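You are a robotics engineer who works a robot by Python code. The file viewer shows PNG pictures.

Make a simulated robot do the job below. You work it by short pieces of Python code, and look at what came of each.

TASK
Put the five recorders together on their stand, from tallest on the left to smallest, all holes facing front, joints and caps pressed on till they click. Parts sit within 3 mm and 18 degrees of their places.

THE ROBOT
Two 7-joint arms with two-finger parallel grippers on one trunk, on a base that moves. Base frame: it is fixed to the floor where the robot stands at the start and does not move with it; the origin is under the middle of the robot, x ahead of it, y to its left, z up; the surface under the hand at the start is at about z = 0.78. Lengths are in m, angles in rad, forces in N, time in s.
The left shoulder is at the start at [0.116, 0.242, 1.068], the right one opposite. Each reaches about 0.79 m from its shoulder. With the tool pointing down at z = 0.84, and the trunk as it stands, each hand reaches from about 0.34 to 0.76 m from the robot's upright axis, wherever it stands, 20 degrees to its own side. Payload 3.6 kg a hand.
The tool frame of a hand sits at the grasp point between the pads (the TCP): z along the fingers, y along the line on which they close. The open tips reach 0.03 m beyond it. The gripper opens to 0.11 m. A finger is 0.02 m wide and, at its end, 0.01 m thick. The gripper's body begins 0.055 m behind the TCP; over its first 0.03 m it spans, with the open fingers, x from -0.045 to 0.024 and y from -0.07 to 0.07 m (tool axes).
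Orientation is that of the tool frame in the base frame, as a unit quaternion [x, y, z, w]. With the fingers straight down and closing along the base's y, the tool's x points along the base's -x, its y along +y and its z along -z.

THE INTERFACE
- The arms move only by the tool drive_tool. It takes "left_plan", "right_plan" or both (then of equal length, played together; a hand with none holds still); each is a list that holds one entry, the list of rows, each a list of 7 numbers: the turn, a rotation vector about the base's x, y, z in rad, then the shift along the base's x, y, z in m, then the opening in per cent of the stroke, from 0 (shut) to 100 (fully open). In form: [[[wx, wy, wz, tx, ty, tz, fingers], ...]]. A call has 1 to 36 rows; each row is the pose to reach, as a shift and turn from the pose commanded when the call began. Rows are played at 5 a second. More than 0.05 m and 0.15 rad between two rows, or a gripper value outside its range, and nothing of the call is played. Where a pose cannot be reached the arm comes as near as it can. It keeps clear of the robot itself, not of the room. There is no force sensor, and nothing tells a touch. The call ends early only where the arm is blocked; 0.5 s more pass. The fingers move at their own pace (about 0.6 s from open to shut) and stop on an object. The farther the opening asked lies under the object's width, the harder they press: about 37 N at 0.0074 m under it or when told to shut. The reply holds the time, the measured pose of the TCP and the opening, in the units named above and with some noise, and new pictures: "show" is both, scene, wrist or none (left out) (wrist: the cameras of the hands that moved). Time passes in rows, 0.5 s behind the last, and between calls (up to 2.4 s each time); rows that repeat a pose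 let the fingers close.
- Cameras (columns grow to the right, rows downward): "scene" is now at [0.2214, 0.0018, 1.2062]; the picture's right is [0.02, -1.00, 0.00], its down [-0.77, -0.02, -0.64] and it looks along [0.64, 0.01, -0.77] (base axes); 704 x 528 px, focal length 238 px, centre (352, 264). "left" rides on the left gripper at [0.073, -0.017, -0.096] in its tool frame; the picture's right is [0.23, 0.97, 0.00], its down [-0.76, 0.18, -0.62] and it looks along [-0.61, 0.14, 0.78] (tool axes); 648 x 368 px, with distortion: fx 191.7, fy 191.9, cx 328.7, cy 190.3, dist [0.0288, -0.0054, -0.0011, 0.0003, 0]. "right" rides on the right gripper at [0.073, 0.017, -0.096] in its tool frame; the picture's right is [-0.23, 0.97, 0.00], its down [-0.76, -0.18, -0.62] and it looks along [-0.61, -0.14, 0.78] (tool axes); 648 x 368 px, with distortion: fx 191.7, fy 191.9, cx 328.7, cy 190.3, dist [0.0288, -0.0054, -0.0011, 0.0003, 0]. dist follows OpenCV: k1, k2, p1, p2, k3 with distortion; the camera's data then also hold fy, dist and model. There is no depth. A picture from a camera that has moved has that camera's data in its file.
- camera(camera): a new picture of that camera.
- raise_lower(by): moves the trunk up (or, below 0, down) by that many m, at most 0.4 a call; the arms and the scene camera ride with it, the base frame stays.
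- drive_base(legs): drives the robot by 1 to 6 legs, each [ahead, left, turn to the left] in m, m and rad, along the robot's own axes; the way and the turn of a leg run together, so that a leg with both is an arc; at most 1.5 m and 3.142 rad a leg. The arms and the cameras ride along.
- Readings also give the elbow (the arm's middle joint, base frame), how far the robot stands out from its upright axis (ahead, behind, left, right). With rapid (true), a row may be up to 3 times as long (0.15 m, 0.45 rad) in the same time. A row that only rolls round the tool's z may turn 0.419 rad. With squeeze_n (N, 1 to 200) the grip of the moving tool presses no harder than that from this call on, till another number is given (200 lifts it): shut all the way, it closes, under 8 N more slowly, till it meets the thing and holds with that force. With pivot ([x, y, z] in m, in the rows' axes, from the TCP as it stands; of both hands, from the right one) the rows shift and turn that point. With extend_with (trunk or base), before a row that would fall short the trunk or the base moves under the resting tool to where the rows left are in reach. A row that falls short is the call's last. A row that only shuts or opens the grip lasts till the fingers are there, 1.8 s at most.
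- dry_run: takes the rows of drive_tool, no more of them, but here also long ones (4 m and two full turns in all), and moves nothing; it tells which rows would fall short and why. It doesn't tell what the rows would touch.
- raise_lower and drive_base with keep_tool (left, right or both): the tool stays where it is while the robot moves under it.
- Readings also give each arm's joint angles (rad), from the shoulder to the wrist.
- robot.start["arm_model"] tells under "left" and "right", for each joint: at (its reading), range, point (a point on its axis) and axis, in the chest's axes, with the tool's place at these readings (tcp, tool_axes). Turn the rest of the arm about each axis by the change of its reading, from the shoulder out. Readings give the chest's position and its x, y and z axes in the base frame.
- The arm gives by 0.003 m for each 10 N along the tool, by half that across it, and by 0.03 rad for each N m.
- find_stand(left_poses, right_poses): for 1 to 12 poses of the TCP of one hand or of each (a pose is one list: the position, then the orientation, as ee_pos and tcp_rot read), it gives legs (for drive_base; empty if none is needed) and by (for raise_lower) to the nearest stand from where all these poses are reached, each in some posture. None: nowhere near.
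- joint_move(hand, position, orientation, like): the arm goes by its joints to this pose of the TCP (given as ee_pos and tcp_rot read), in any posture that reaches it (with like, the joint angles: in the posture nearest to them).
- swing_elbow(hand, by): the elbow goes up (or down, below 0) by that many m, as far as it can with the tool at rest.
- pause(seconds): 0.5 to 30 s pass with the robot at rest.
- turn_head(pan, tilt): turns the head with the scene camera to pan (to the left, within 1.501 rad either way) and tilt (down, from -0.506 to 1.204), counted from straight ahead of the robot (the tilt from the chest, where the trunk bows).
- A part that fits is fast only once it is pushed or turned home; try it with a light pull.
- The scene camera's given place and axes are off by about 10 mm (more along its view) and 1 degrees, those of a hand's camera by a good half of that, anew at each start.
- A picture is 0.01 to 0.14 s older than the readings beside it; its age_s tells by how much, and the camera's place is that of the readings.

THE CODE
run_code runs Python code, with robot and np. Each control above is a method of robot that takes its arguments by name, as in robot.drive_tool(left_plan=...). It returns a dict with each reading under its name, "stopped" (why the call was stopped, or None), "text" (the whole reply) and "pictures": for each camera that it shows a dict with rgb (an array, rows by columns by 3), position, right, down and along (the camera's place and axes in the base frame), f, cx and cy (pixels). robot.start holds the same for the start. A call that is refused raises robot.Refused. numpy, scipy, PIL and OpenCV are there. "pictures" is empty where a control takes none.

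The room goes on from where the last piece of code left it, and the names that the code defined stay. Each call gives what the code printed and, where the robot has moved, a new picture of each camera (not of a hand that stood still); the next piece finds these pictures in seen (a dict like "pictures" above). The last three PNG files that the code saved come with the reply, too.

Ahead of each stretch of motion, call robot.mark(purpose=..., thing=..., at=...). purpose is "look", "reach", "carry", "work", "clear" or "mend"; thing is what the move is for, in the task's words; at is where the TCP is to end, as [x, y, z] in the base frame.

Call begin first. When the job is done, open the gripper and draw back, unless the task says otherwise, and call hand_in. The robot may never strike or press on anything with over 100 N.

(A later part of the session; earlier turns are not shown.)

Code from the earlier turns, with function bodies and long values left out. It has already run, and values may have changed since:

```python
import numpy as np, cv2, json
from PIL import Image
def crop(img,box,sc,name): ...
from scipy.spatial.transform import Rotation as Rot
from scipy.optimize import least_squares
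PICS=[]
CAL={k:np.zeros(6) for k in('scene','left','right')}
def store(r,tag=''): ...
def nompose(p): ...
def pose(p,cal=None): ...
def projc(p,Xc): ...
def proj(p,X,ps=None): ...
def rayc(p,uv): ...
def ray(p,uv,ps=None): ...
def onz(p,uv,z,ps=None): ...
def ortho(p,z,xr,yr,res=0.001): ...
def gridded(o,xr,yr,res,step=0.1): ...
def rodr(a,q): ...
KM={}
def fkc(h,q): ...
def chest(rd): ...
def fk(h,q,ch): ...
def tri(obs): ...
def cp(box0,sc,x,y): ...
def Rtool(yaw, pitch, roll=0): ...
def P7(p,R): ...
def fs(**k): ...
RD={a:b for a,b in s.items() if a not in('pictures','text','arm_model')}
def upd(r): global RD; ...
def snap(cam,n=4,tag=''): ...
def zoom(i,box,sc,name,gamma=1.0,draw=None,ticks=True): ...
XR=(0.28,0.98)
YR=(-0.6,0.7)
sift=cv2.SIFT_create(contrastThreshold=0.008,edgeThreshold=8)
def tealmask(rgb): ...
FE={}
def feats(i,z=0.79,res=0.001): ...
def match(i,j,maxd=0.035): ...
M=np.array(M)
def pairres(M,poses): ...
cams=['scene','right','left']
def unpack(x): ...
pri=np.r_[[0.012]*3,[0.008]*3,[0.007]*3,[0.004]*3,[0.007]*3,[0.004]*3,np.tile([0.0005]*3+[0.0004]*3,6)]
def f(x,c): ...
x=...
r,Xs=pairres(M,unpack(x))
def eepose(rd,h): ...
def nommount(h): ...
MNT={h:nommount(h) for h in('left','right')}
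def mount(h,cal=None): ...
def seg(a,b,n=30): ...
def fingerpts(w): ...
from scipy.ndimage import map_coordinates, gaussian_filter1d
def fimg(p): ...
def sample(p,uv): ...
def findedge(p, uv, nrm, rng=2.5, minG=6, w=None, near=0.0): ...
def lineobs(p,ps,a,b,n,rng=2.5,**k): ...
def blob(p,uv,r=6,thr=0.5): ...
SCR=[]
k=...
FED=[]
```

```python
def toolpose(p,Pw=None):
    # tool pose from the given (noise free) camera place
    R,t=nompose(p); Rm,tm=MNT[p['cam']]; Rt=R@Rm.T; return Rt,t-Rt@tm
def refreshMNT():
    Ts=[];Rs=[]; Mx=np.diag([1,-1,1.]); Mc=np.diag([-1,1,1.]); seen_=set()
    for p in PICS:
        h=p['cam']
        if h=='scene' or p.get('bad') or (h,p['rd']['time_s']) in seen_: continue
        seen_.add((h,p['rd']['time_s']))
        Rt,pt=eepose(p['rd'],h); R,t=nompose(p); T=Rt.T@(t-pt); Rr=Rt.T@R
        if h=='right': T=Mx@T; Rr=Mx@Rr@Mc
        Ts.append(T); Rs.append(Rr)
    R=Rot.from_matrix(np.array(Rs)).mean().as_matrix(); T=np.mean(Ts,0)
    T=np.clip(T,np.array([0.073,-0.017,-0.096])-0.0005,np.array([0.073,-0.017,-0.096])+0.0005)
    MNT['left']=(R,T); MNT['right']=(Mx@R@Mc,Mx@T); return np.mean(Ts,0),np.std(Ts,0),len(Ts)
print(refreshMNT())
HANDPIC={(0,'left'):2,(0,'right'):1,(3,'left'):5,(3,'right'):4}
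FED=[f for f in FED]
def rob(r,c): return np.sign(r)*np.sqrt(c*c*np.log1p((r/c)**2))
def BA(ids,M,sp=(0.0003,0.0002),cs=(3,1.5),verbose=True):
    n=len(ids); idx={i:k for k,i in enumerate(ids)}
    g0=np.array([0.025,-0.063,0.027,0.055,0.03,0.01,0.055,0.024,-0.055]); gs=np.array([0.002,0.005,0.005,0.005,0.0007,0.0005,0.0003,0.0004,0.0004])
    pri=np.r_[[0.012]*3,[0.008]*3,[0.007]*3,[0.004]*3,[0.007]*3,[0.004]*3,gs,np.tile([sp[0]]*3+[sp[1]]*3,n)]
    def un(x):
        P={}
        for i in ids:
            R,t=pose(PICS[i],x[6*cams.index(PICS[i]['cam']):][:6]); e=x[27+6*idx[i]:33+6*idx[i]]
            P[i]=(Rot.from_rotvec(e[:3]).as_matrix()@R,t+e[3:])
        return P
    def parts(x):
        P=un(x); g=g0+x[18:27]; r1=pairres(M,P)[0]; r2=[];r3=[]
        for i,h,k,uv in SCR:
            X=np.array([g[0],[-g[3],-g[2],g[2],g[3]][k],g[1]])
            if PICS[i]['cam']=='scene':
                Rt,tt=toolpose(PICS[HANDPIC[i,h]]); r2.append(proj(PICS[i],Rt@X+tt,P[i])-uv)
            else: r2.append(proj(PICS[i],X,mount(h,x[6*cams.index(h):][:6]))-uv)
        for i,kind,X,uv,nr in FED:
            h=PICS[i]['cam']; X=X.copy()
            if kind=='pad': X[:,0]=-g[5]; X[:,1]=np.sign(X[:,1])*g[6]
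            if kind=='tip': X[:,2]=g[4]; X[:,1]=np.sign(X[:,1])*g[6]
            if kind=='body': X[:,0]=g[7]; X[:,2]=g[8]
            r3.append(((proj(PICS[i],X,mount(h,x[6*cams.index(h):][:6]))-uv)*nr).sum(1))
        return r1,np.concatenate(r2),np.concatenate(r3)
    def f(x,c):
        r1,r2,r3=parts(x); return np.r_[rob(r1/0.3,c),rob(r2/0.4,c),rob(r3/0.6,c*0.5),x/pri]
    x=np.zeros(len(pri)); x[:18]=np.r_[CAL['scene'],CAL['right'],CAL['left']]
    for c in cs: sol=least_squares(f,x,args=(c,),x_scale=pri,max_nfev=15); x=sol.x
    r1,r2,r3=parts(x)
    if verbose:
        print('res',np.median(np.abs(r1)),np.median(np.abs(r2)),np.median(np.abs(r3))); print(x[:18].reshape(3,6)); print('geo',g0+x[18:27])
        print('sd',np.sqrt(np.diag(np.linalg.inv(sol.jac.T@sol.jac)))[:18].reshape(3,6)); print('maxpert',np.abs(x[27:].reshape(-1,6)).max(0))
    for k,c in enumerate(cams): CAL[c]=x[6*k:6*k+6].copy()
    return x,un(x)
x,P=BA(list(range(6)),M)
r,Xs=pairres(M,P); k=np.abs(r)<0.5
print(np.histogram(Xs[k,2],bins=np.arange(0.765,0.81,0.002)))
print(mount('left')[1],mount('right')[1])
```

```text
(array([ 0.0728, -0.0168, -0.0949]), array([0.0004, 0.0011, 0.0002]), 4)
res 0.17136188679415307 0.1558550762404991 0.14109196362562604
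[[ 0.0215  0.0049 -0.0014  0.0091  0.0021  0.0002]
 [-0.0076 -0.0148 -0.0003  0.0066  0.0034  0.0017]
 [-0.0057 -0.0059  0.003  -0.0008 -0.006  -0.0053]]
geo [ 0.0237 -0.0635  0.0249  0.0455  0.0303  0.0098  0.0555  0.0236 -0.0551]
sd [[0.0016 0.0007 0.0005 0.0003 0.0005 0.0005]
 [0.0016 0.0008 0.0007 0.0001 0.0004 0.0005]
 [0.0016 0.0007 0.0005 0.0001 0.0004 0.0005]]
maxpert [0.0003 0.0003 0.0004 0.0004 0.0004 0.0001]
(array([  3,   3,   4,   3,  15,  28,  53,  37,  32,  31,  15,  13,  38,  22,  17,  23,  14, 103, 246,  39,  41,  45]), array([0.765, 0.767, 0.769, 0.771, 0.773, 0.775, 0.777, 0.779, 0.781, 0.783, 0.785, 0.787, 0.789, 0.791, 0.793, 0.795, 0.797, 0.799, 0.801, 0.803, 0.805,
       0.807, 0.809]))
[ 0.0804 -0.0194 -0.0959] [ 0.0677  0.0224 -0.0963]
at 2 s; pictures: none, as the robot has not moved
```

```python
def circ(c,r,n=40,axis=(0,0,1)):
    a=np.array(axis,float); a/=np.linalg.norm(a); e1=np.cross(a,[1,0,0] if abs(a[0])<0.8 else [0,1,0]); e1/=np.linalg.norm(e1); e2=np.cross(a,e1)
    t=np.linspace(0,2*np.pi,n,endpoint=False); return np.array(c)+r*(np.cos(t)[:,None]*e1+np.sin(t)[:,None]*e2)
tops={'brown':[(3,cp((35,195),6,655,74)),(0,cp((70,150),6,631,104))],
'red':[(3,cp((35,195),6,665,216)),(0,cp((70,150),6,620,220))],
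'yellow':[(3,cp((35,195),6,606,281)),(0,cp((70,150),6,562,258))],
'green':[(3,cp((35,195),6,440,571)),(0,cp((70,150),6,392,438)),(5,cp((315,70),6,862,541))],
'blue':[(3,cp((35,195),6,1106,247)),(5,cp((315,70),6,286,803)),(2,cp((310,140),7,333,736))]}
bots={'brown':(3,cp((35,195),6,758,208)),'red':(3,cp((35,195),6,726,291)),'yellow':(3,cp((35,195),6,697,380)),'green':(3,cp((35,195),6,580,678)),'blue':(3,cp((35,195),6,1156,335))}
for k,v in tops.items():
    print(k,tri(v),onz(PICS[3],bots[k][1],0.783))
zoom(3,(90,195,180,325),10,'a.png',0.6)
zoom(0,(120,160,205,255),12,'b.png',0.6)
zoom(3,(245,290,460,390),6,'c.png',0.8)
```

```text
brown (array([0.8567, 0.5025, 0.873 ]), [array([ 0.15, -0.14]), array([-0.13,  0.1 ])]) [0.8861 0.526  0.783 ]
red (array([0.81  , 0.5015, 0.8409]), [array([-0.03,  0.02]), array([ 0.03, -0.02])]) [0.832  0.5206 0.783 ]
yellow (array([0.7634, 0.4979, 0.8504]), [array([-0.01,  0.  ]), array([ 0.01, -0.  ])]) [0.7798 0.5134 0.783 ]
green (array([0.6331, 0.489 , 0.8558]), [array([-0.37, -0.28]), array([-0.1 ,  0.23]), array([-0.38,  0.01])]) [0.6414 0.5005 0.783 ]
blue (array([0.768 , 0.3351, 0.8384]), [array([-0.31,  0.29]), array([-0.49,  0.48]), array([ 0.17, -0.17])]) [0.7772 0.3386 0.783 ]
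at 2 s; pictures: a.png, b.png, c.png
```

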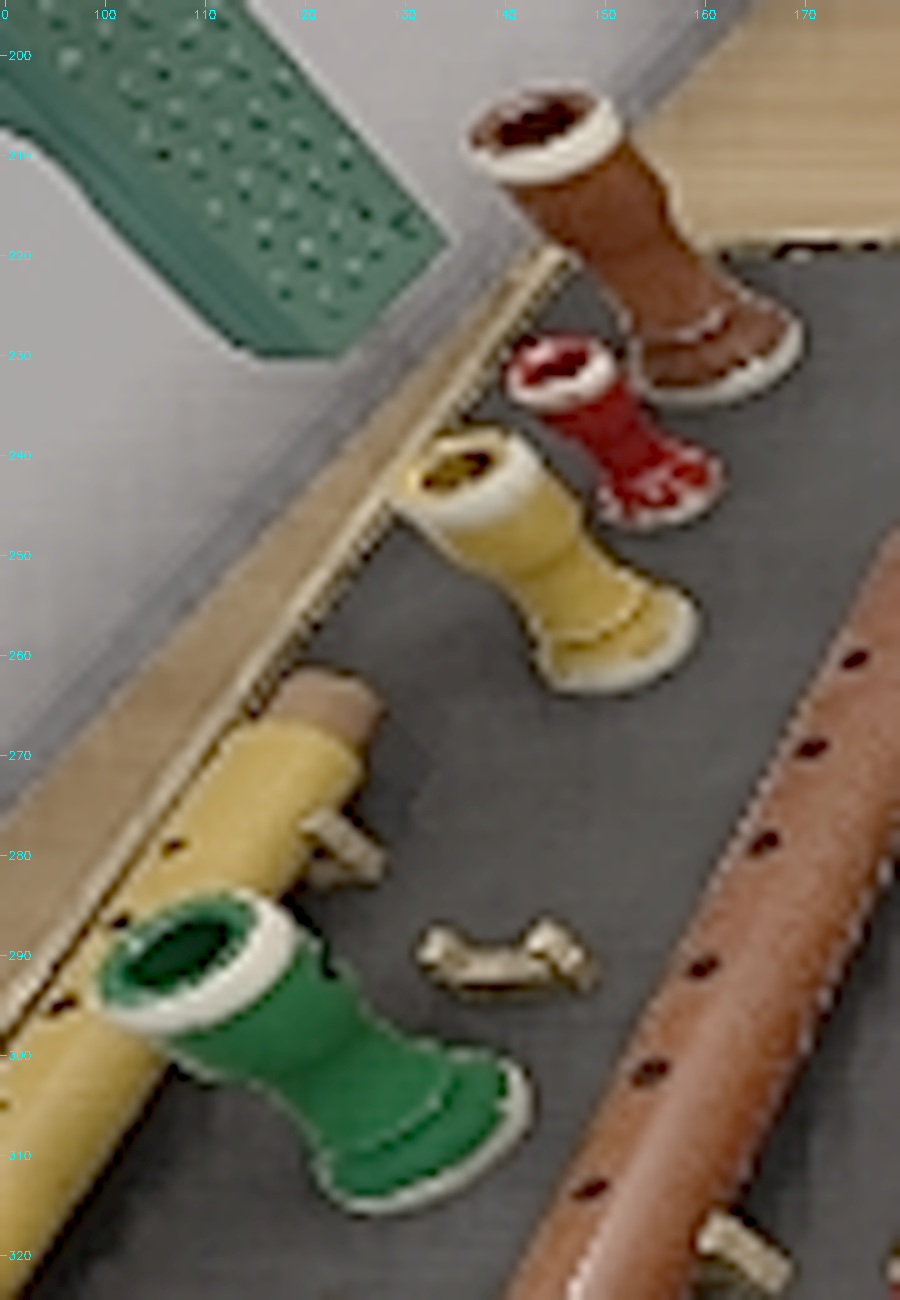

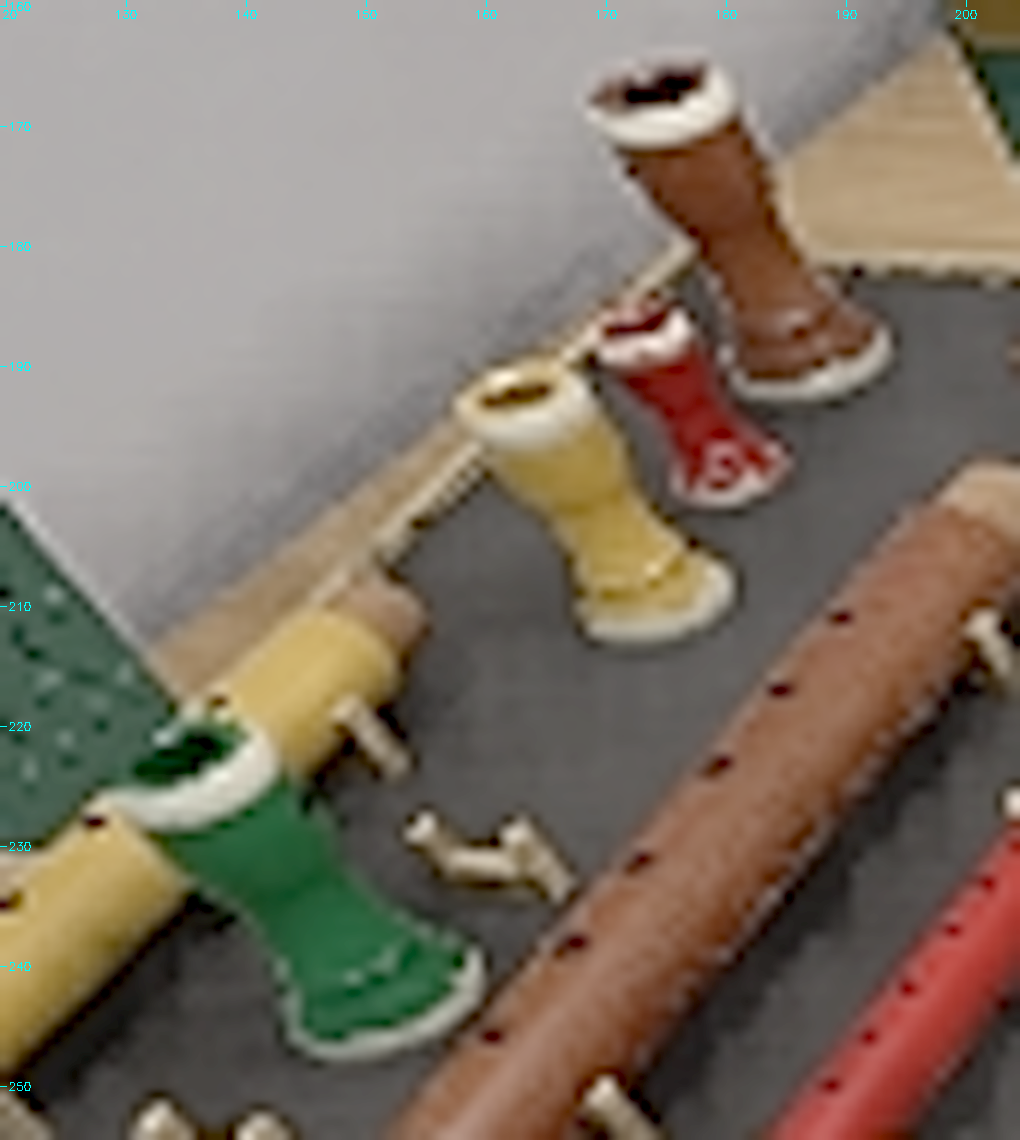

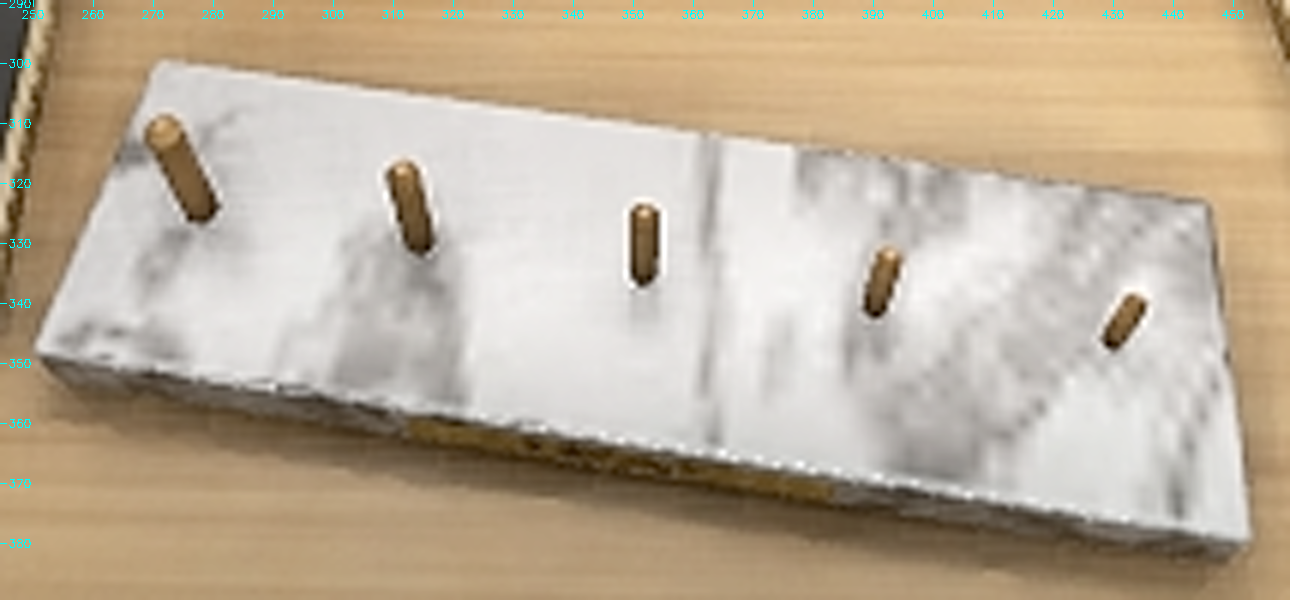

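```python
from scipy.spatial.transform import Slerp
def campose_tool(h,pic):
    q=dict(pic); q['cam']=h; return toolpose(q)
def meas(h):
    return campose_tool(h,robot.camera(camera=h)['pictures'][h])
CMD={}; OPEN={'left':100.,'right':100.}
for h in('left','right'): CMD[h]=meas(h); print(h,CMD[h][1],Rot.from_matrix(CMD[h][0]).as_quat())
def rv(R): return Rot.from_matrix(R).as_rotvec()
def ex(w): return Rot.from_rotvec(w).as_matrix()
def mkpath(start,wps,vl=0.04,va=0.135,blend=0.04,nmin=2,acc=0.45,endslow=None):
    """start=(R,p,open); wps: list of (R,p,open). dense path with rounded corners, then eased timing -> list of (R,p,open)"""
    K=[start]+list(wps); Ps=[];Qs=[];Os=[];step=0.02
    for a,b in zip(K[:-1],K[1:]):
        w=rv(b[0]@a[0].T); L=max(np.linalg.norm(np.array(b[1])-a[1])/vl,np.linalg.norm(w)/va,1e-3); n=max(1,int(np.ceil(L/step)))
        for t in np.arange(n)/n:
            Ps.append(np.array(a[1])*(1-t)+np.array(b[1])*t); Qs.append(Rot.from_matrix(ex(w*t)@a[0]).as_quat()); Os.append(a[2]*(1-t)+b[2]*t)
    Ps.append(np.array(K[-1][1],float)); Qs.append(Rot.from_matrix(K[-1][0]).as_quat()); Os.append(K[-1][2])
    Ps,Qs,Os=np.array(Ps),np.array(Qs),np.array(Os,float)
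    for k in range(1,len(Qs)):
        if Qs[k]@Qs[k-1]<0: Qs[k]=-Qs[k]
    if len(wps)>1 and blend>0:
        hw=int(blend/vl/step)
        def sm(A):
            B=A.copy(); C=np.vstack([np.zeros((1,A.shape[1])),np.cumsum(A,0)])
            for k in range(len(A)):
                m=min(hw,k,len(A)-1-k); B[k]=(C[k+m+1]-C[k-m])/(2*m+1)
            return B
        Ps=sm(Ps); Qs=sm(Qs); Qs/=np.linalg.norm(Qs,axis=1,keepdims=True)
    Rs=Rot.from_quat(Qs)
    ds=np.maximum(np.linalg.norm(np.diff(Ps,axis=0),axis=1)/vl,(Rs[1:]*Rs[:-1].inv()).magnitude()/va)+1e-9; S=np.r_[0,np.cumsum(ds)]; L=S[-1]
    sg=np.linspace(0,L,2001); sm_=(sg[1:]+sg[:-1])/2; ae=acc if endslow is None else endslow
    v=np.minimum(1,np.minimum(np.sqrt(2*acc*sm_),np.sqrt(2*ae*(L-sm_)))); T=np.r_[0,np.cumsum(np.diff(sg)/v)]
    n=max(nmin,int(np.ceil(T[-1]))); sr=np.interp(np.arange(1,n+1)/n*T[-1],T,sg); sl=Slerp(S,Rs); sr=np.clip(sr,0,L)
    return [(sl(x).as_matrix(),np.array([np.interp(x,S,Ps[:,c]) for c in range(3)]),float(np.interp(x,S,Os))) for x in sr]
def rows_of(h,path,base=None):
    R0,p0=CMD[h] if base is None else base; rows=[]; prev=np.zeros(3)
    for R,p,o in path:
        w=rv(R@R0.T); a=np.linalg.norm(w)
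        if a>1e-6:
            w2=w*(a-2*np.pi)/a
            if np.linalg.norm(w2-prev)<np.linalg.norm(w-prev): w=w2
        prev=w; rows.append([float(v) for v in w]+[float(v) for v in p-p0]+[float(np.clip(o,0,100))])
    return rows
def cur(h): return (CMD[h][0],CMD[h][1],OPEN[h])
def dry(h,path):
    if len(path)>36: path=[path[int(round(k))] for k in np.linspace(0,len(path)-1,36)]
    t=robot.dry_run(**{h+'_plan':[rows_of(h,path)]})['text']; return t
def run(paths,**k):
    n=max(len(v) for v in paths.values()); 
    paths={h:list(v)+[v[-1]]*(n-len(v)) for h,v in paths.items()}
    for a in range(0,n,36):
        r=upd(robot.drive_tool(**{h+'_plan':[rows_of(h,v[a:a+36])] for h,v in paths.items()},**k))
        for h,v in paths.items(): e=v[a:a+36][-1]; CMD[h]=(e[0],e[1]); OPEN[h]=e[2]
        if r.get('stopped') or 'short' in r['text']: print('!!',r['text']); break
    for h in paths:
        R,p=meas(h); print(h,'at',p,'err mm',np.round((p-CMD[h][1])*1000,1),'mrad',np.round(rv(R@CMD[h][0].T)*1000,1),'w',RD[h+'_width'],'q',RD[h+'_joint angles'],'elb',RD[h+'_elbow'],'t',RD['time_s'])
    return r
TV=np.array([np.cos(0.181),-np.sin(0.181),0]); TU=np.array([np.sin(0.181),np.cos(0.181),0])
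def simik(h,path,q=None,ch=None,gain=0.0):
    q=np.array(RD[h+'_joint angles'] if q is None else q,float); ch=chest(RD) if ch is None else ch; m=KM[h]; out=[]
    for R,p,o in path:
        pc=ch[0].T@(p-ch[1]); Rc=ch[0].T@R
        for it in range(12):
            pp,RR,pts,axs=fkc(h,q); e=np.r_[pc-pp,rv(Rc@RR.T)*0.2]
            if np.linalg.norm(e)<2e-4: break
            J=np.vstack([np.cross(axs,pp-pts).T,axs.T*0.2]); free=np.ones(7)
            for _ in range(3):
                Jf=J*free; dq=Jf.T@np.linalg.solve(Jf@Jf.T+1e-5*np.eye(6),e)
                bad=((q+dq>m['rng'][:,1])|(q+dq<m['rng'][:,0]))&(free>0)
                if not bad.any(): break
                free[bad]=0
            q=np.clip(q+dq*min(1,0.3/np.abs(dq).max()),m['rng'][:,0],m['rng'][:,1])
        el=ch[0]@pts[3]+ch[1]; out.append((q.copy(),el,np.linalg.norm(e)))
    return out
def showsim(h,path,every=4,**k):
    o=simik(h,path,**k)
    for n,(q,el,e) in enumerate(o):
        if n%every==0 or n==len(o)-1: print(n,np.round(q,2),'elbow',np.round(el,3),'u %.3f'%(el@TU),'err %.4f'%e)
    return o[-1][0]
def Rt2(yaw,tilt=0,tiltdir=0):
    # tool down with given yaw, then leaned so that it points toward azimuth tiltdir
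    a=np.radians(tiltdir); return ex(np.radians(tilt)*np.array([np.sin(a),-np.cos(a),0]))@Rtool(yaw,0)
Rb=Rt2(-180,14,0)
path=mkpath(cur('left'),[(Rt2(-95,7,0),(0.70,0.38,1.02),80),(Rb,(0.872,0.515,0.95),55)])
path2=mkpath(path[-1],[(Rb,(0.872,0.515,0.865),55)])
print(len(path),dry('left',path+path2)); showsim('left',path+path2)
```

```text
left [0.5449 0.2482 1.074 ] [ 0.0889  0.996  -0.0006 -0.0007]
right [ 0.5072 -0.1324  1.035 ] [ 0.0905  0.9959  0.0009 -0.0007]
25 every row is in reach
0 [ 2.58  0.77 -1.75  2.05  2.86 -2.02  1.89] elbow [0.486 0.531 1.225] u 0.610 err 0.0001
4 [ 2.4   0.88 -1.65  1.99  2.77 -2.19  1.39] elbow [0.494 0.555 1.181] u 0.635 err 0.0000
8 [ 2.18  0.97 -1.48  1.88  2.65 -2.34  0.78] elbow [0.497 0.573 1.135] u 0.653 err 0.0000
12 [ 1.93  1.   -1.24  1.71  2.5  -2.42  0.09] elbow [0.501 0.579 1.092] u 0.660 err 0.0000
16 [ 1.69  0.93 -0.96  1.47  2.26 -2.49 -0.66] elbow [0.514 0.564 1.052] u 0.648 err 0.0000
20 [ 1.55  0.76 -0.62  1.14  1.86 -2.45 -1.55] elbow [0.536 0.527 1.019] u 0.615 err 0.0000
24 [ 1.63  0.65 -0.53  0.76  1.49 -2.18 -2.38] elbow [0.554 0.497 1.036] u 0.588 err 0.0002
28 [ 1.46  0.67 -0.54  0.8   1.42 -1.97 -2.46] elbow [0.543 0.503 0.995] u 0.593 err 0.0000
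29 [ 1.45  0.67 -0.54  0.8   1.41 -1.95 -2.47] elbow [0.542 0.504 0.991] u 0.593 err 0.0000
at 2 s; pictures: scene
```

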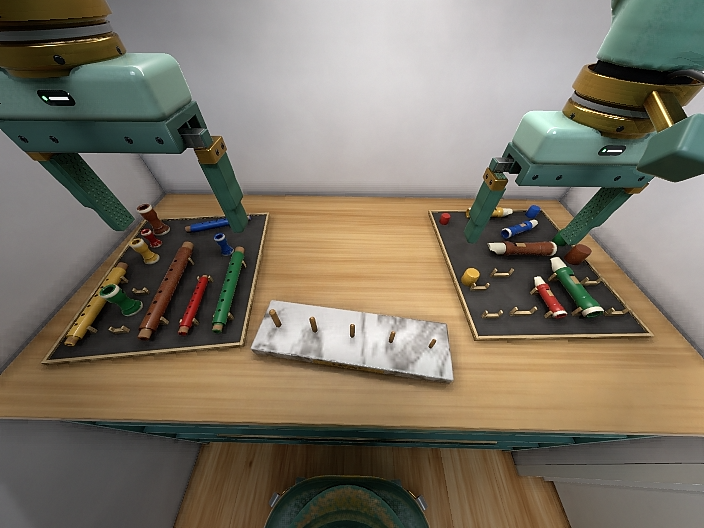

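```python
for i,uv in[(0,(30,295)),(3,(166,194)),(3,(559,199)),(3,(1,374)),(3,(703,358)),(3,(350,426))]:
    X=onz(PICS[i],uv,0.778); print(X,'v %.3f u %.3f'%(X@TV,X@TU))
Rb=Rt2(-180,14,0)
path=mkpath(cur('left'),[(Rt2(-95,7,0),(0.71,0.39,1.01),80),(Rb,(0.862,0.512,0.955),55)])
robot.mark(purpose='reach',thing='brown foot joint',at=[0.87,0.515,0.865])
run({'left':path[:14]})
i1=snap('left',4,'way'); print(i1)
zoom(i1,(0,0,648,368),2,'a.png',0.8)
```

```text
[0.4864 0.675  0.778 ] v 0.357 u 0.752
[1.0696 0.5746 0.778 ] v 0.949 u 0.758
[ 0.8529 -0.6388  0.778 ] v 0.954 u -0.475
[0.5419 0.6649 0.778 ] v 0.413 u 0.752
[ 0.3745 -0.5373  0.778 ] v 0.465 u -0.461
[0.376  0.0977 0.778 ] v 0.352 u 0.164
left at [0.7304 0.4068 1.0024] err mm [ 0.2  0.6 -0.3] mrad [ 0.6  0.7 -2.4] w 0.084 q [1.841, 0.998, -1.175, 1.632, 2.398, -2.402, -0.164] elb [0.5008, 0.5792, 1.0812] t 5.7
6
at 6 s; pictures: scene, left, a.png
```

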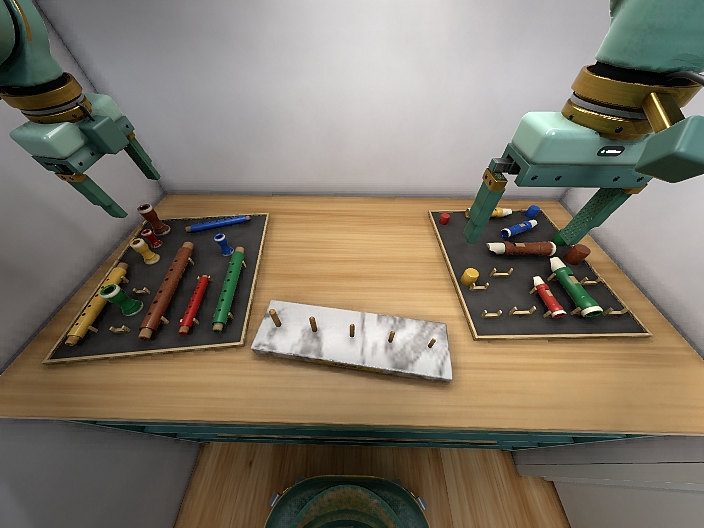

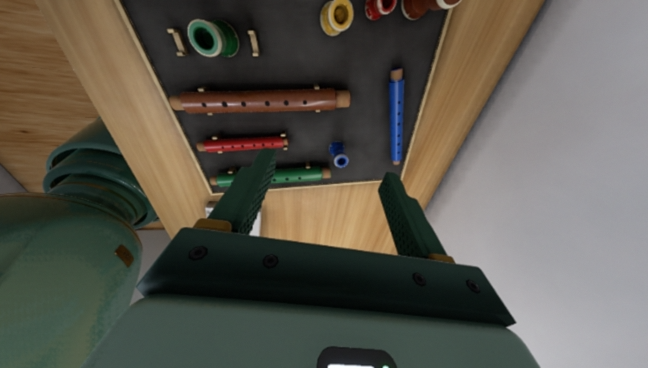

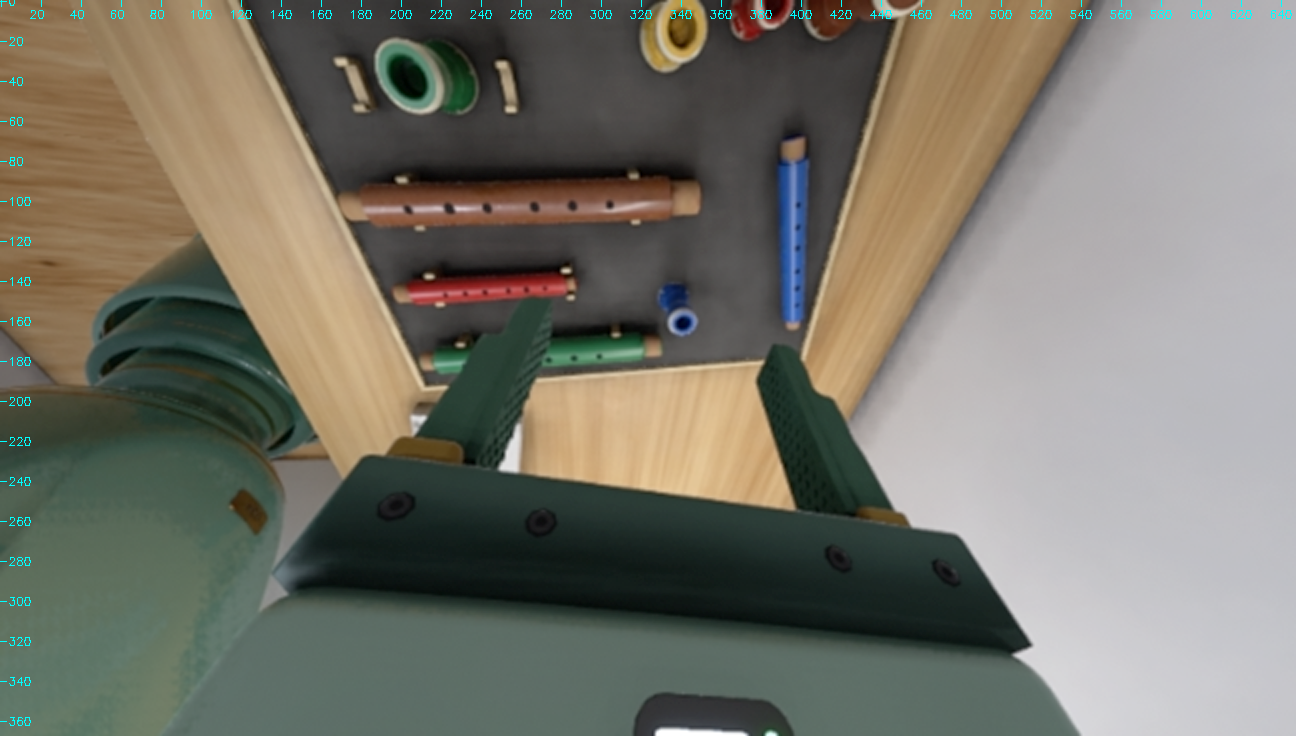

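```python
def armpts(h,q,ch=None):
    ch=chest(RD) if ch is None else ch
    p,R,pts,axs=fkc(h,q); a6=axs[5]*np.sign(-axs[5]@R[:,2])
    W=lambda X: ch[0]@X+ch[1]
    return dict(elbow=W(pts[3]),wrist=W(pts[5]),j6=W(pts[5]+0.09*a6),cam=W(p+R@np.array([0.08,0,-0.1])),tcp=W(p))
print({k:(np.round(v,3),round(v@TU,3)) for k,v in armpts('left',RD['left_joint angles']).items()})
for td,tl in((0,14),(25,15),(35,18)):
    Rb=Rt2(-180,tl,td)
    pa=mkpath(cur('left'),[(Rb,(0.862,0.508,0.955),55),(Rb,(0.872,0.515,0.865),55)])
    o=simik('left',pa); print(td,np.round(o[-1][0],2),o[-1][2],{k:round(max(armpts('left',a[0])[k]@TU for a in o),3) for k in('elbow','wrist','j6','cam')})
zoom(6,(310,50,420,180),9,'a.png',0.6)
zoom(6,(165,10,360,190),7,'b.png',0.7)
```

```text
{'elbow': (array([0.501, 0.579, 1.08 ]), np.float64(0.66)), 'wrist': (array([0.704, 0.405, 1.192]), np.float64(0.525)), 'j6': (array([0.621, 0.414, 1.226]), np.float64(0.519)), 'cam': (array([0.738, 0.482, 1.107]), np.float64(0.607)), 'tcp': (array([0.729, 0.407, 1.004]), np.float64(0.531))}
0 [ 1.46  0.68 -0.6   0.79  1.44 -1.92 -2.48] 0.00012476378227857589 {'elbow': np.float64(0.659), 'wrist': np.float64(0.655), 'j6': np.float64(0.585), 'cam': np.float64(0.673)}
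25 [ 1.46  0.67 -0.65  0.83  1.37 -1.94 -2.42] 0.00012310013749004803 {'elbow': np.float64(0.659), 'wrist': np.float64(0.635), 'j6': np.float64(0.563), 'cam': np.float64(0.662)}
35 [ 1.44  0.68 -0.67  0.89  1.32 -1.94 -2.38] 0.00012020258871386868 {'elbow': np.float64(0.658), 'wrist': np.float64(0.622), 'j6': np.float64(0.549), 'cam': np.float64(0.654)}
at 6 s; pictures: a.png, b.png
```

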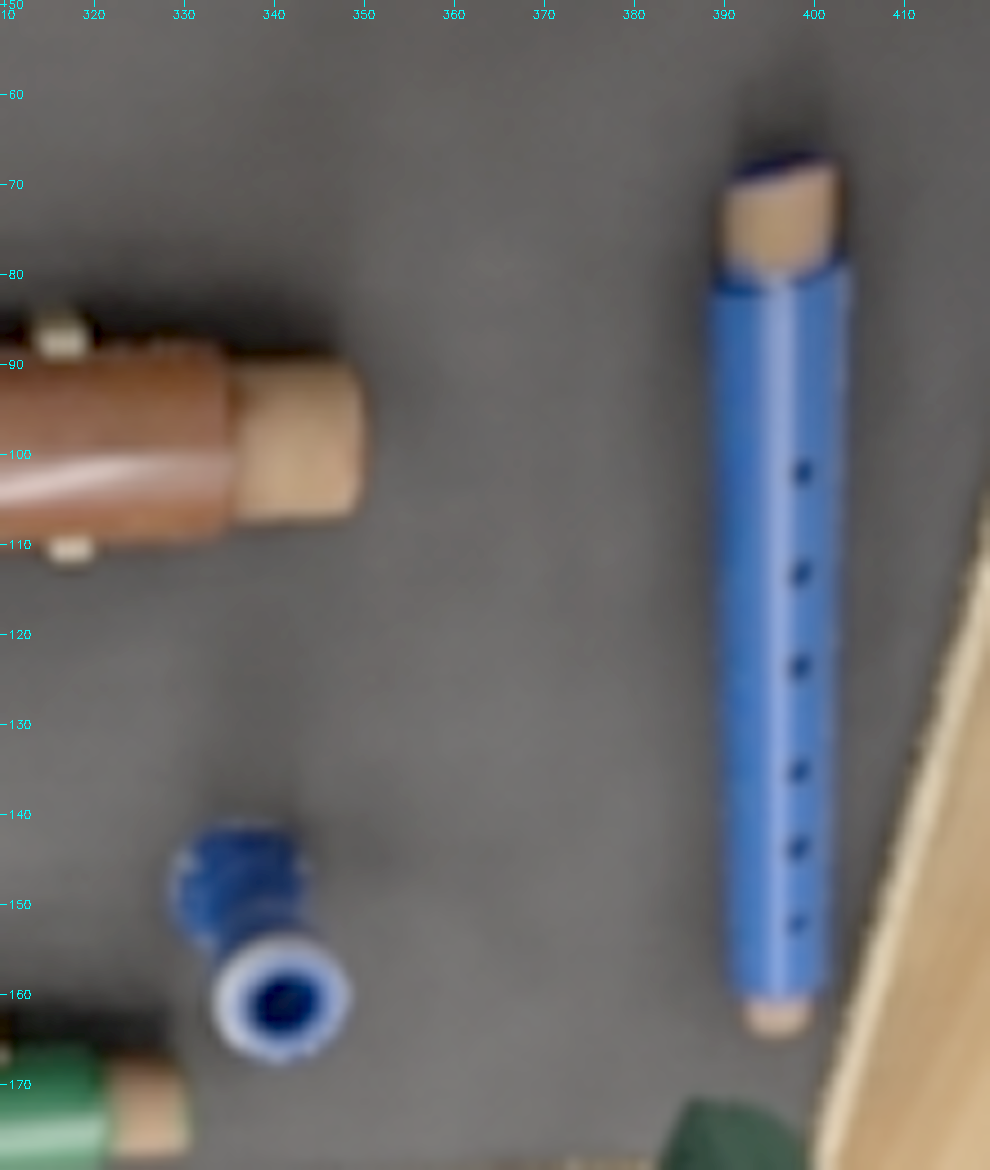

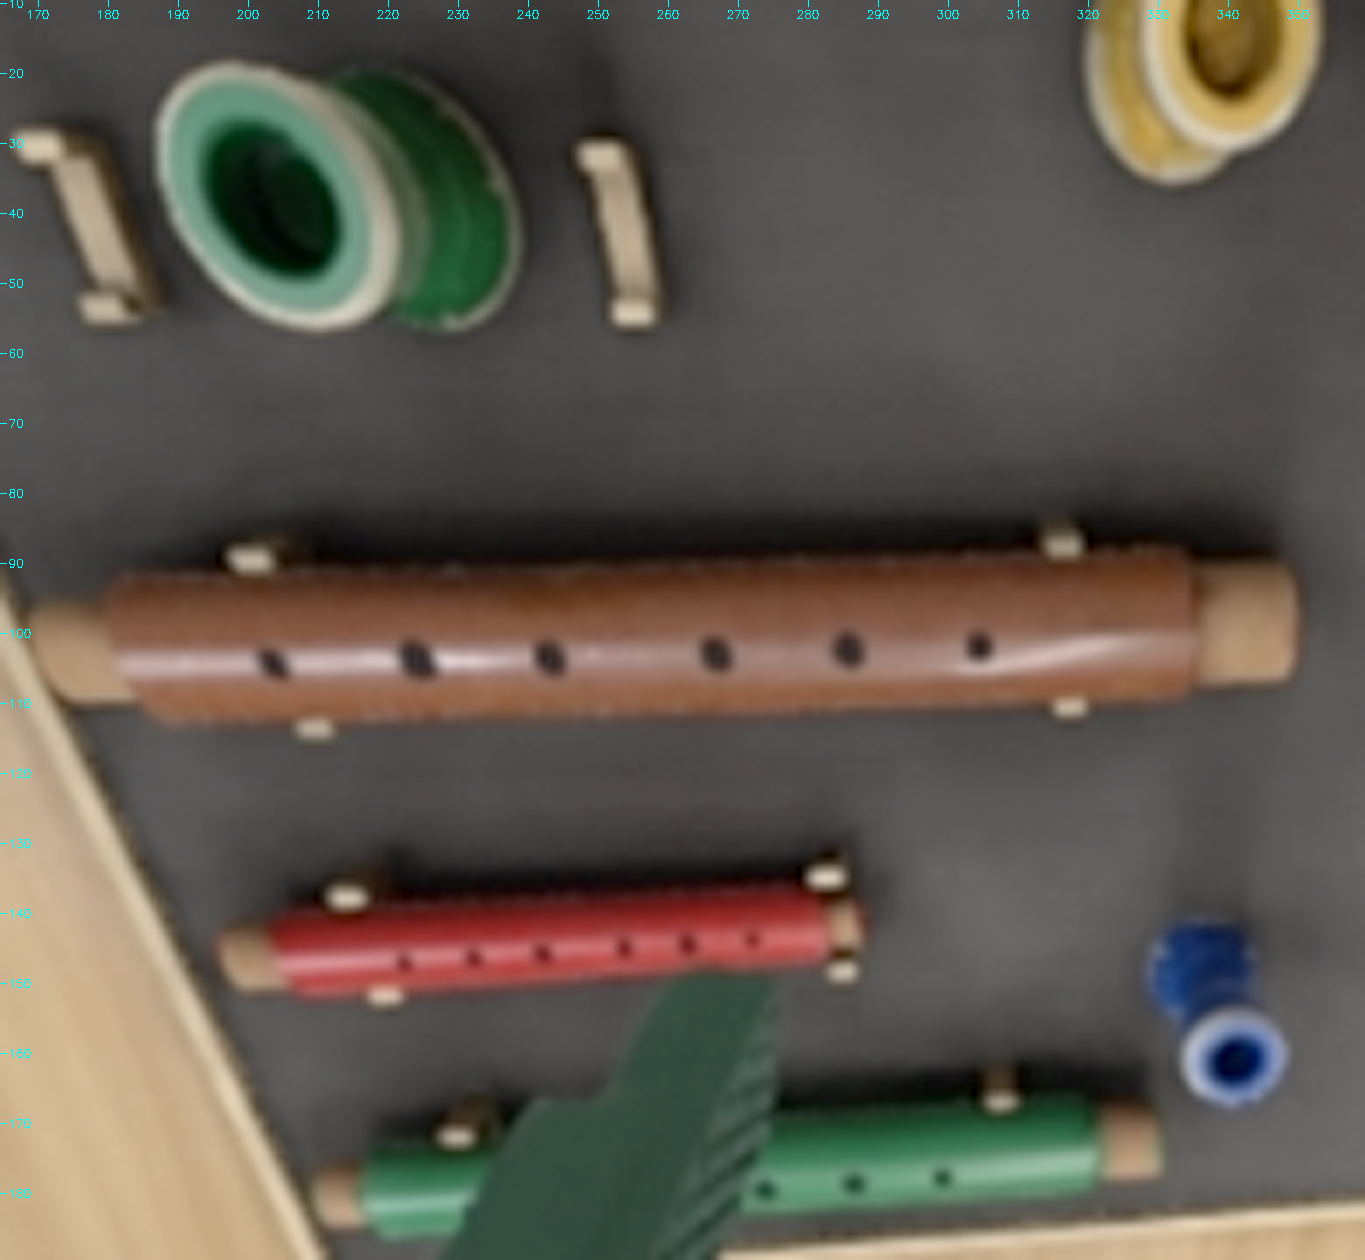

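```python
IDS=list(range(6))
def addpic(i,js=None,maxd=0.02):
    global M
    feats(i); n=0
    for j in (IDS if js is None else js):
        m=match(i,j,maxd)
        if len(m): M=np.vstack([M,m]); n+=len(m)
    IDS.append(i); return n
for i in IDS: feats(i)
print(addpic(6))
refreshMNT(); x,P=BA(IDS,M)
print(x[27:].reshape(-1,6)*1000)
r,Xs=pairres(M,P); k=np.abs(r)<0.5
print(np.histogram(Xs[k,2],bins=np.arange(0.765,0.81,0.002))[0])
tops['green'].append((6,cp((165,10),7,272,196))); tops['blue'].append((6,cp((310,50),9,283,1003))); tops['yellow'].append((6,cp((165,10),7,1233,38)))
for k,v in tops.items(): print(k,tri(v),onz(PICS[3],bots[k][1],0.788))
```

```text
21
res 0.17354139426144505 0.15609086184427667 0.14020249141188745
[[ 0.02    0.0048 -0.0015  0.0092  0.0016 -0.0001]
 [-0.0061 -0.015  -0.0007  0.0065  0.0037  0.0017]
 [-0.0043 -0.0056  0.0032 -0.0007 -0.0057 -0.0053]]
geo [ 0.0238 -0.0635  0.0249  0.0455  0.0304  0.0097  0.0556  0.0236 -0.0551]
sd [[0.0014 0.0006 0.0005 0.0003 0.0005 0.0005]
 [0.0015 0.0007 0.0006 0.0001 0.0004 0.0005]
 [0.0013 0.0006 0.0005 0.0001 0.0004 0.0005]]
maxpert [0.0003 0.0003 0.0004 0.0004 0.0004 0.0002]
[[-0.2895  0.186  -0.148  -0.0583 -0.3756 -0.1343]
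 [ 0.0881 -0.0638 -0.0435  0.0759  0.0382 -0.0233]
 [ 0.1     0.2559  0.3246 -0.4091  0.3355  0.0195]
 [ 0.2465 -0.2468  0.1467  0.1232  0.3535  0.1336]
 [-0.1653  0.1053  0.1662  0.0063 -0.1048 -0.1756]
 [-0.3001 -0.1992 -0.3535  0.1106 -0.4376  0.1041]
 [-0.0348 -0.0335  0.0208  0.0265 -0.016   0.0297]]
[  3   3   3   7  17  27  56  46  39  20  13  21  34  23  18  20  22 151 203  34  42  44]
brown (array([0.8586, 0.5044, 0.8712]), [array([ 0.14, -0.13]), array([-0.12,  0.09])]) [0.8786 0.5209 0.788 ]
red (array([0.8115, 0.5032, 0.8392]), [array([-0.04,  0.03]), array([ 0.03, -0.02])]) [0.8253 0.5156 0.788 ]
yellow (array([0.7684, 0.5029, 0.8462]), [array([-0.12, -0.1 ]), array([0.1 , 0.08]), array([-0.08, -0.03])]) [0.7738 0.5085 0.788 ]
green (array([0.6359, 0.4932, 0.8521]), [array([-0.33, -0.21]), array([0.04, 0.51]), array([-0.14,  0.45]), array([-0.08,  0.34])]) [0.6372 0.4959 0.788 ]
blue (array([0.7675, 0.3354, 0.838 ]), [array([-0.41,  0.4 ]), array([-0.44,  0.34]), array([ 0.24, -0.21]), array([0.41, 0.34])]) [0.7712 0.3358 0.788 ]
at 6 s; pictures: none, as the robot has not moved
```

```python
Rb=Rt2(-180,14,0)
path=mkpath(cur('left'),[(Rb,(0.856,0.517,0.945),55)])
print(len(path),dry('left',path))
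run({'left':path})
i1=snap('left',4,'pre brown foot'); i2=snap('scene',4,'pre brown foot'); print(i1,i2)
zoom(i1,(170,20,480,270),4,'a.png',0.7)
```

```text
12 every row is in reach
left at [0.8537 0.5146 0.9453] err mm [-2.3 -2.4  0.3] mrad [-0.9  1.6  0.2] w 0.0609 q [1.574, 0.749, -0.635, 0.923, 1.656, -2.196, -2.264] elb [0.5369, 0.5218, 1.0292] t 9.1
7 8
at 9 s; pictures: scene, left, a.png
```

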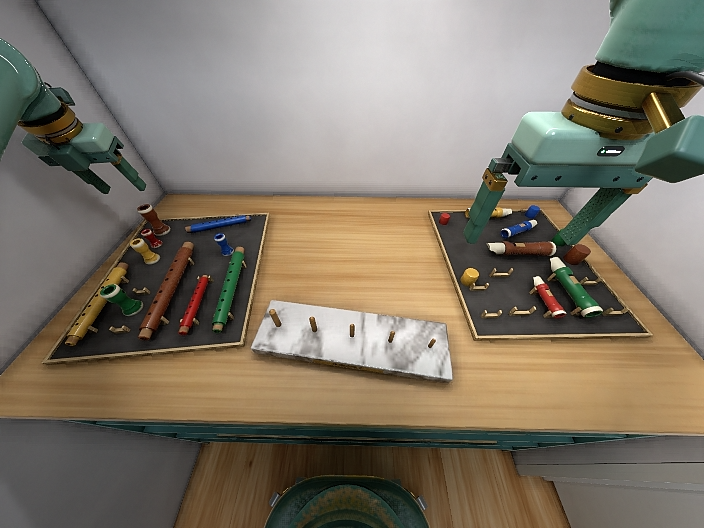

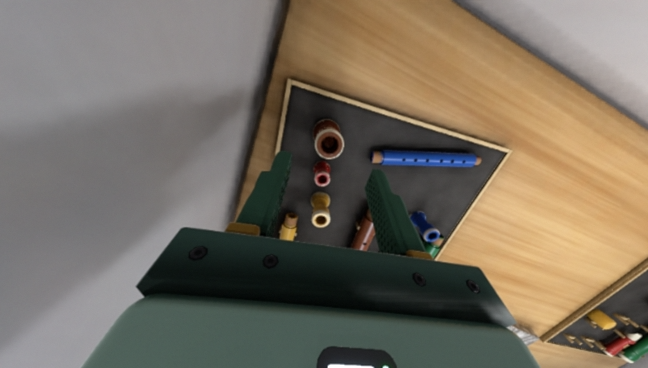

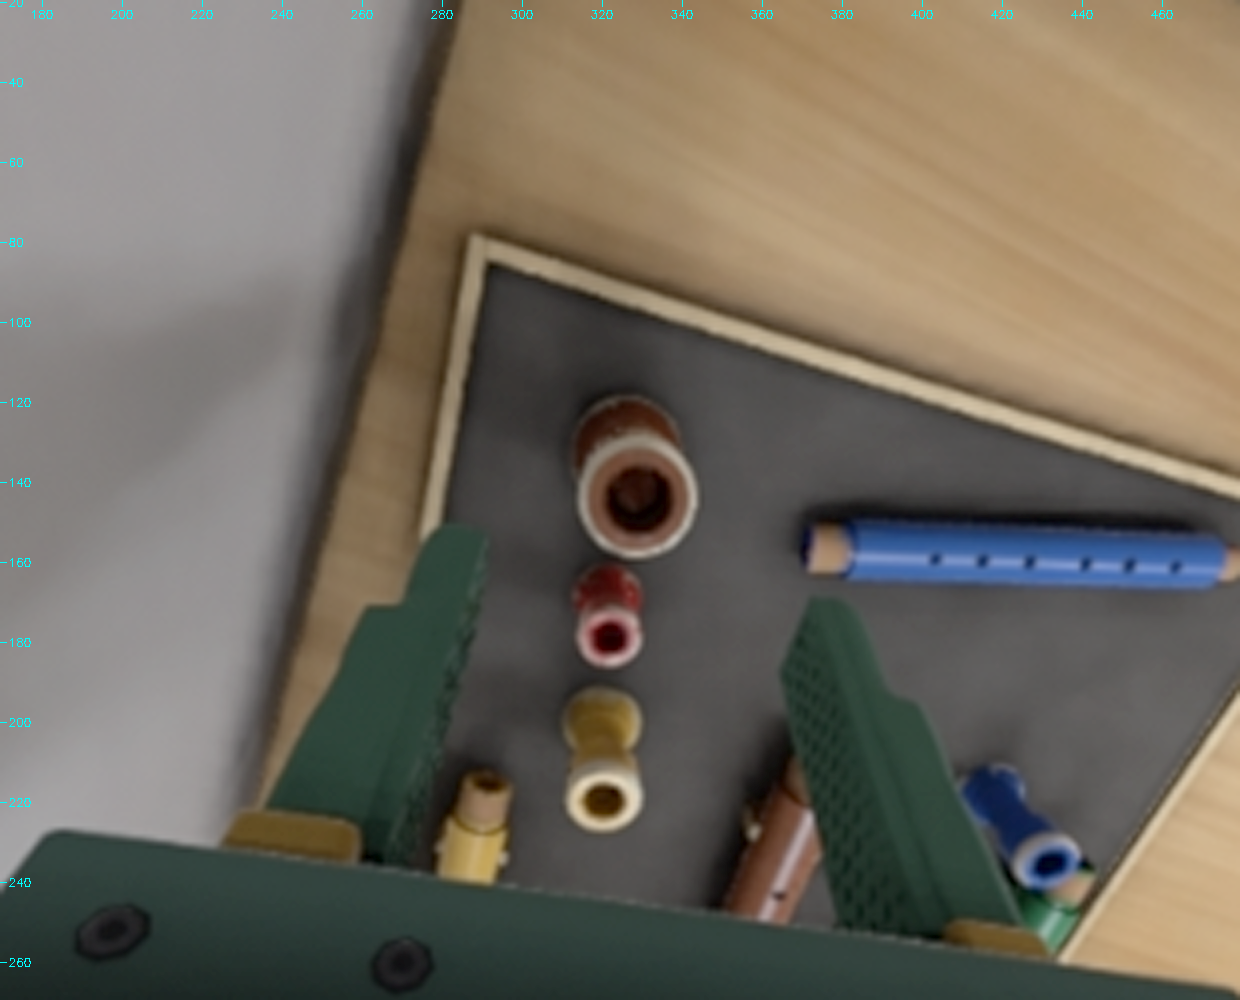

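```python
print(toolpose(PICS[7])[1],meas('left')[1],RD['left_ee_pos'],RD['robot x, y, heading'],RD['chest position'],RD['stands out'])
zoom(7,(295,110,355,235),11,'a.png',0.55)
zoom(7,(400,200,455,250),16,'b.png',0.5)
zoom(8,(205,222,245,262),20,'c.png',0.5)
```

```text
[0.8537 0.5146 0.9453] [0.8537 0.5146 0.9453] [0.8561, 0.5152, 0.9467] [0.1112, 0.1505, -0.179] [0.2067, 0.1353, 1.0742] [0.733, 0.309, 0.548, 0.527]
at 9 s; pictures: a.png, b.png, c.png
```

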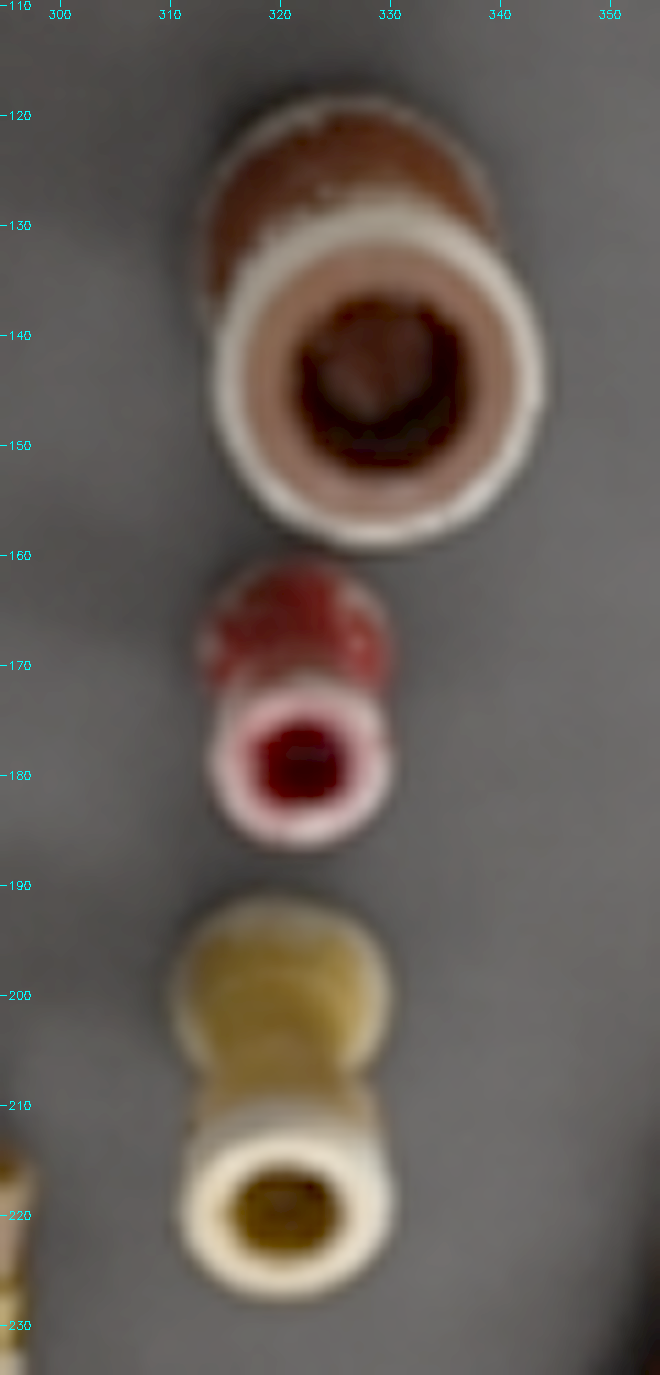

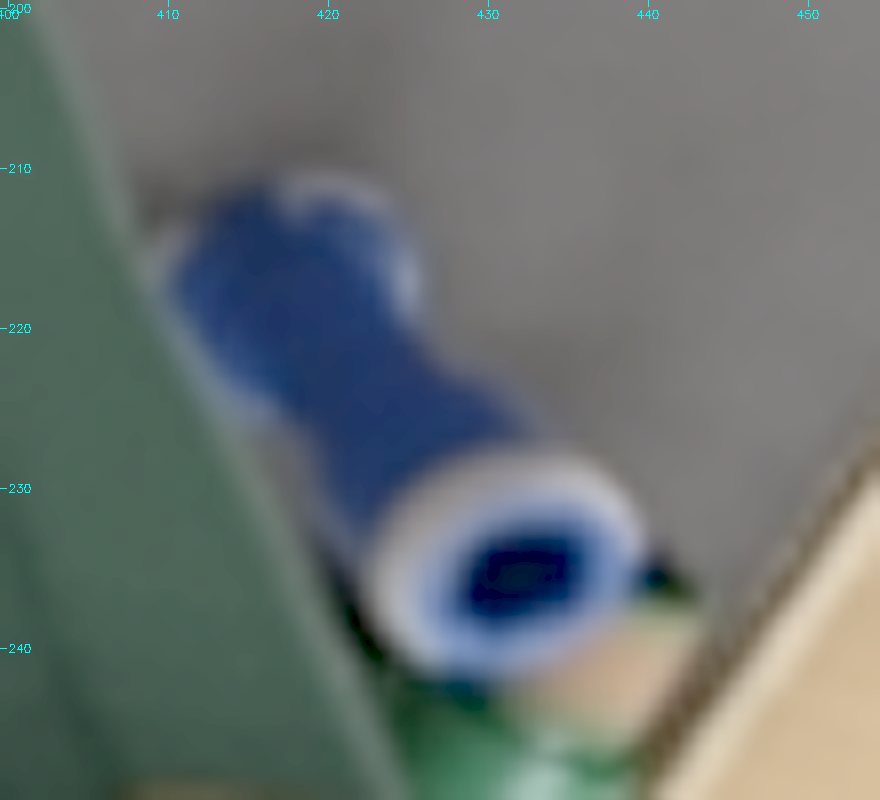

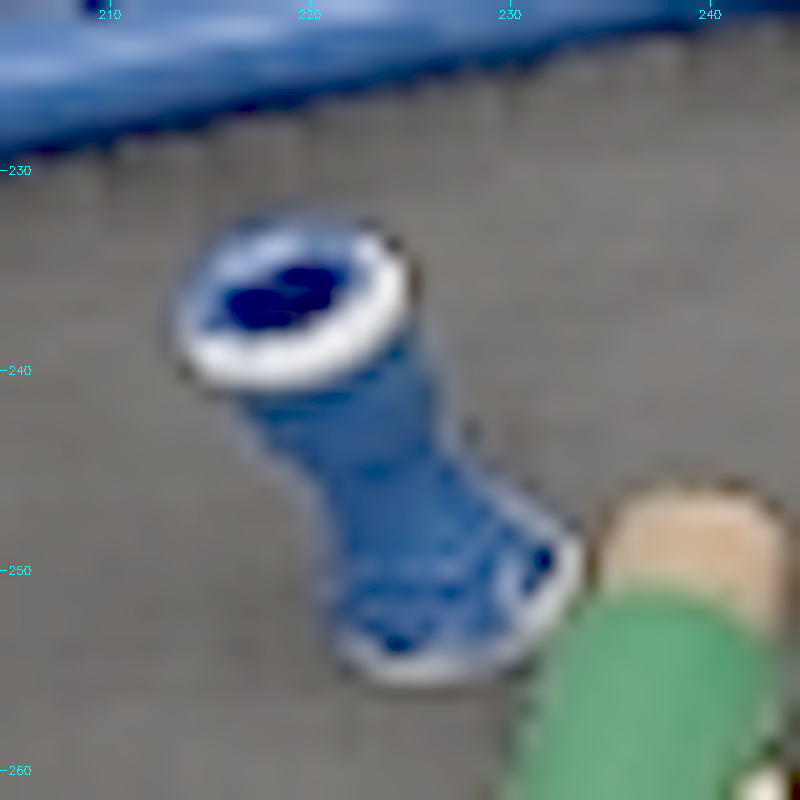

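```python
def mosaic(items,name,H=420):
    ims=[]
    for it in items:
        c=it if isinstance(it,np.ndarray) else zoom(*it)
        ims.append(c)
    h=max(c.shape[0] for c in ims); out=np.hstack([np.pad(c,((0,h-c.shape[0]),(0,4),(0,0))) for c in ims]); 
    if name: Image.fromarray(out).save(name)
    return out
def around(i,X,half,size=420,gamma=0.6,draw=None,ticks=True):
    p=PICS[i]; c=proj(p,X); R,t=pose(p); d=((np.array(X)-t)@R); 
    hp=max(np.abs(proj(p,np.array(X)+half*np.vstack([np.eye(3),-np.eye(3)]))-c).max(),5); hp=int(np.ceil(hp))
    sc=max(1,int(round(size/(2*hp)))); return zoom(i,(c[0]-hp,c[1]-hp,c[0]+hp,c[1]+hp),sc,None,gamma,draw,ticks)
mosaic([around(i,(0.636,0.493,0.835),0.03,350,0.5) for i in(0,3,5,6)],'a.png')
mosaic([around(i,(0.875,0.518,0.84),0.04,450,0.5) for i in(0,3,8)],'b.png')
mosaic([around(i,(0.77,0.505,0.83),0.03,350,0.8) for i in(0,2,3,7)],'c.png')
print(tri([(0,(144.7,226)),(3,(122,291)),(5,(447,157))]))
```

```text
(array([0.634 , 0.474 , 0.8454]), [array([-0.01,  0.04]), array([-0.45,  0.14]), array([-0.4 ,  0.16])])
at 9 s; pictures: a.png, b.png, c.png
```

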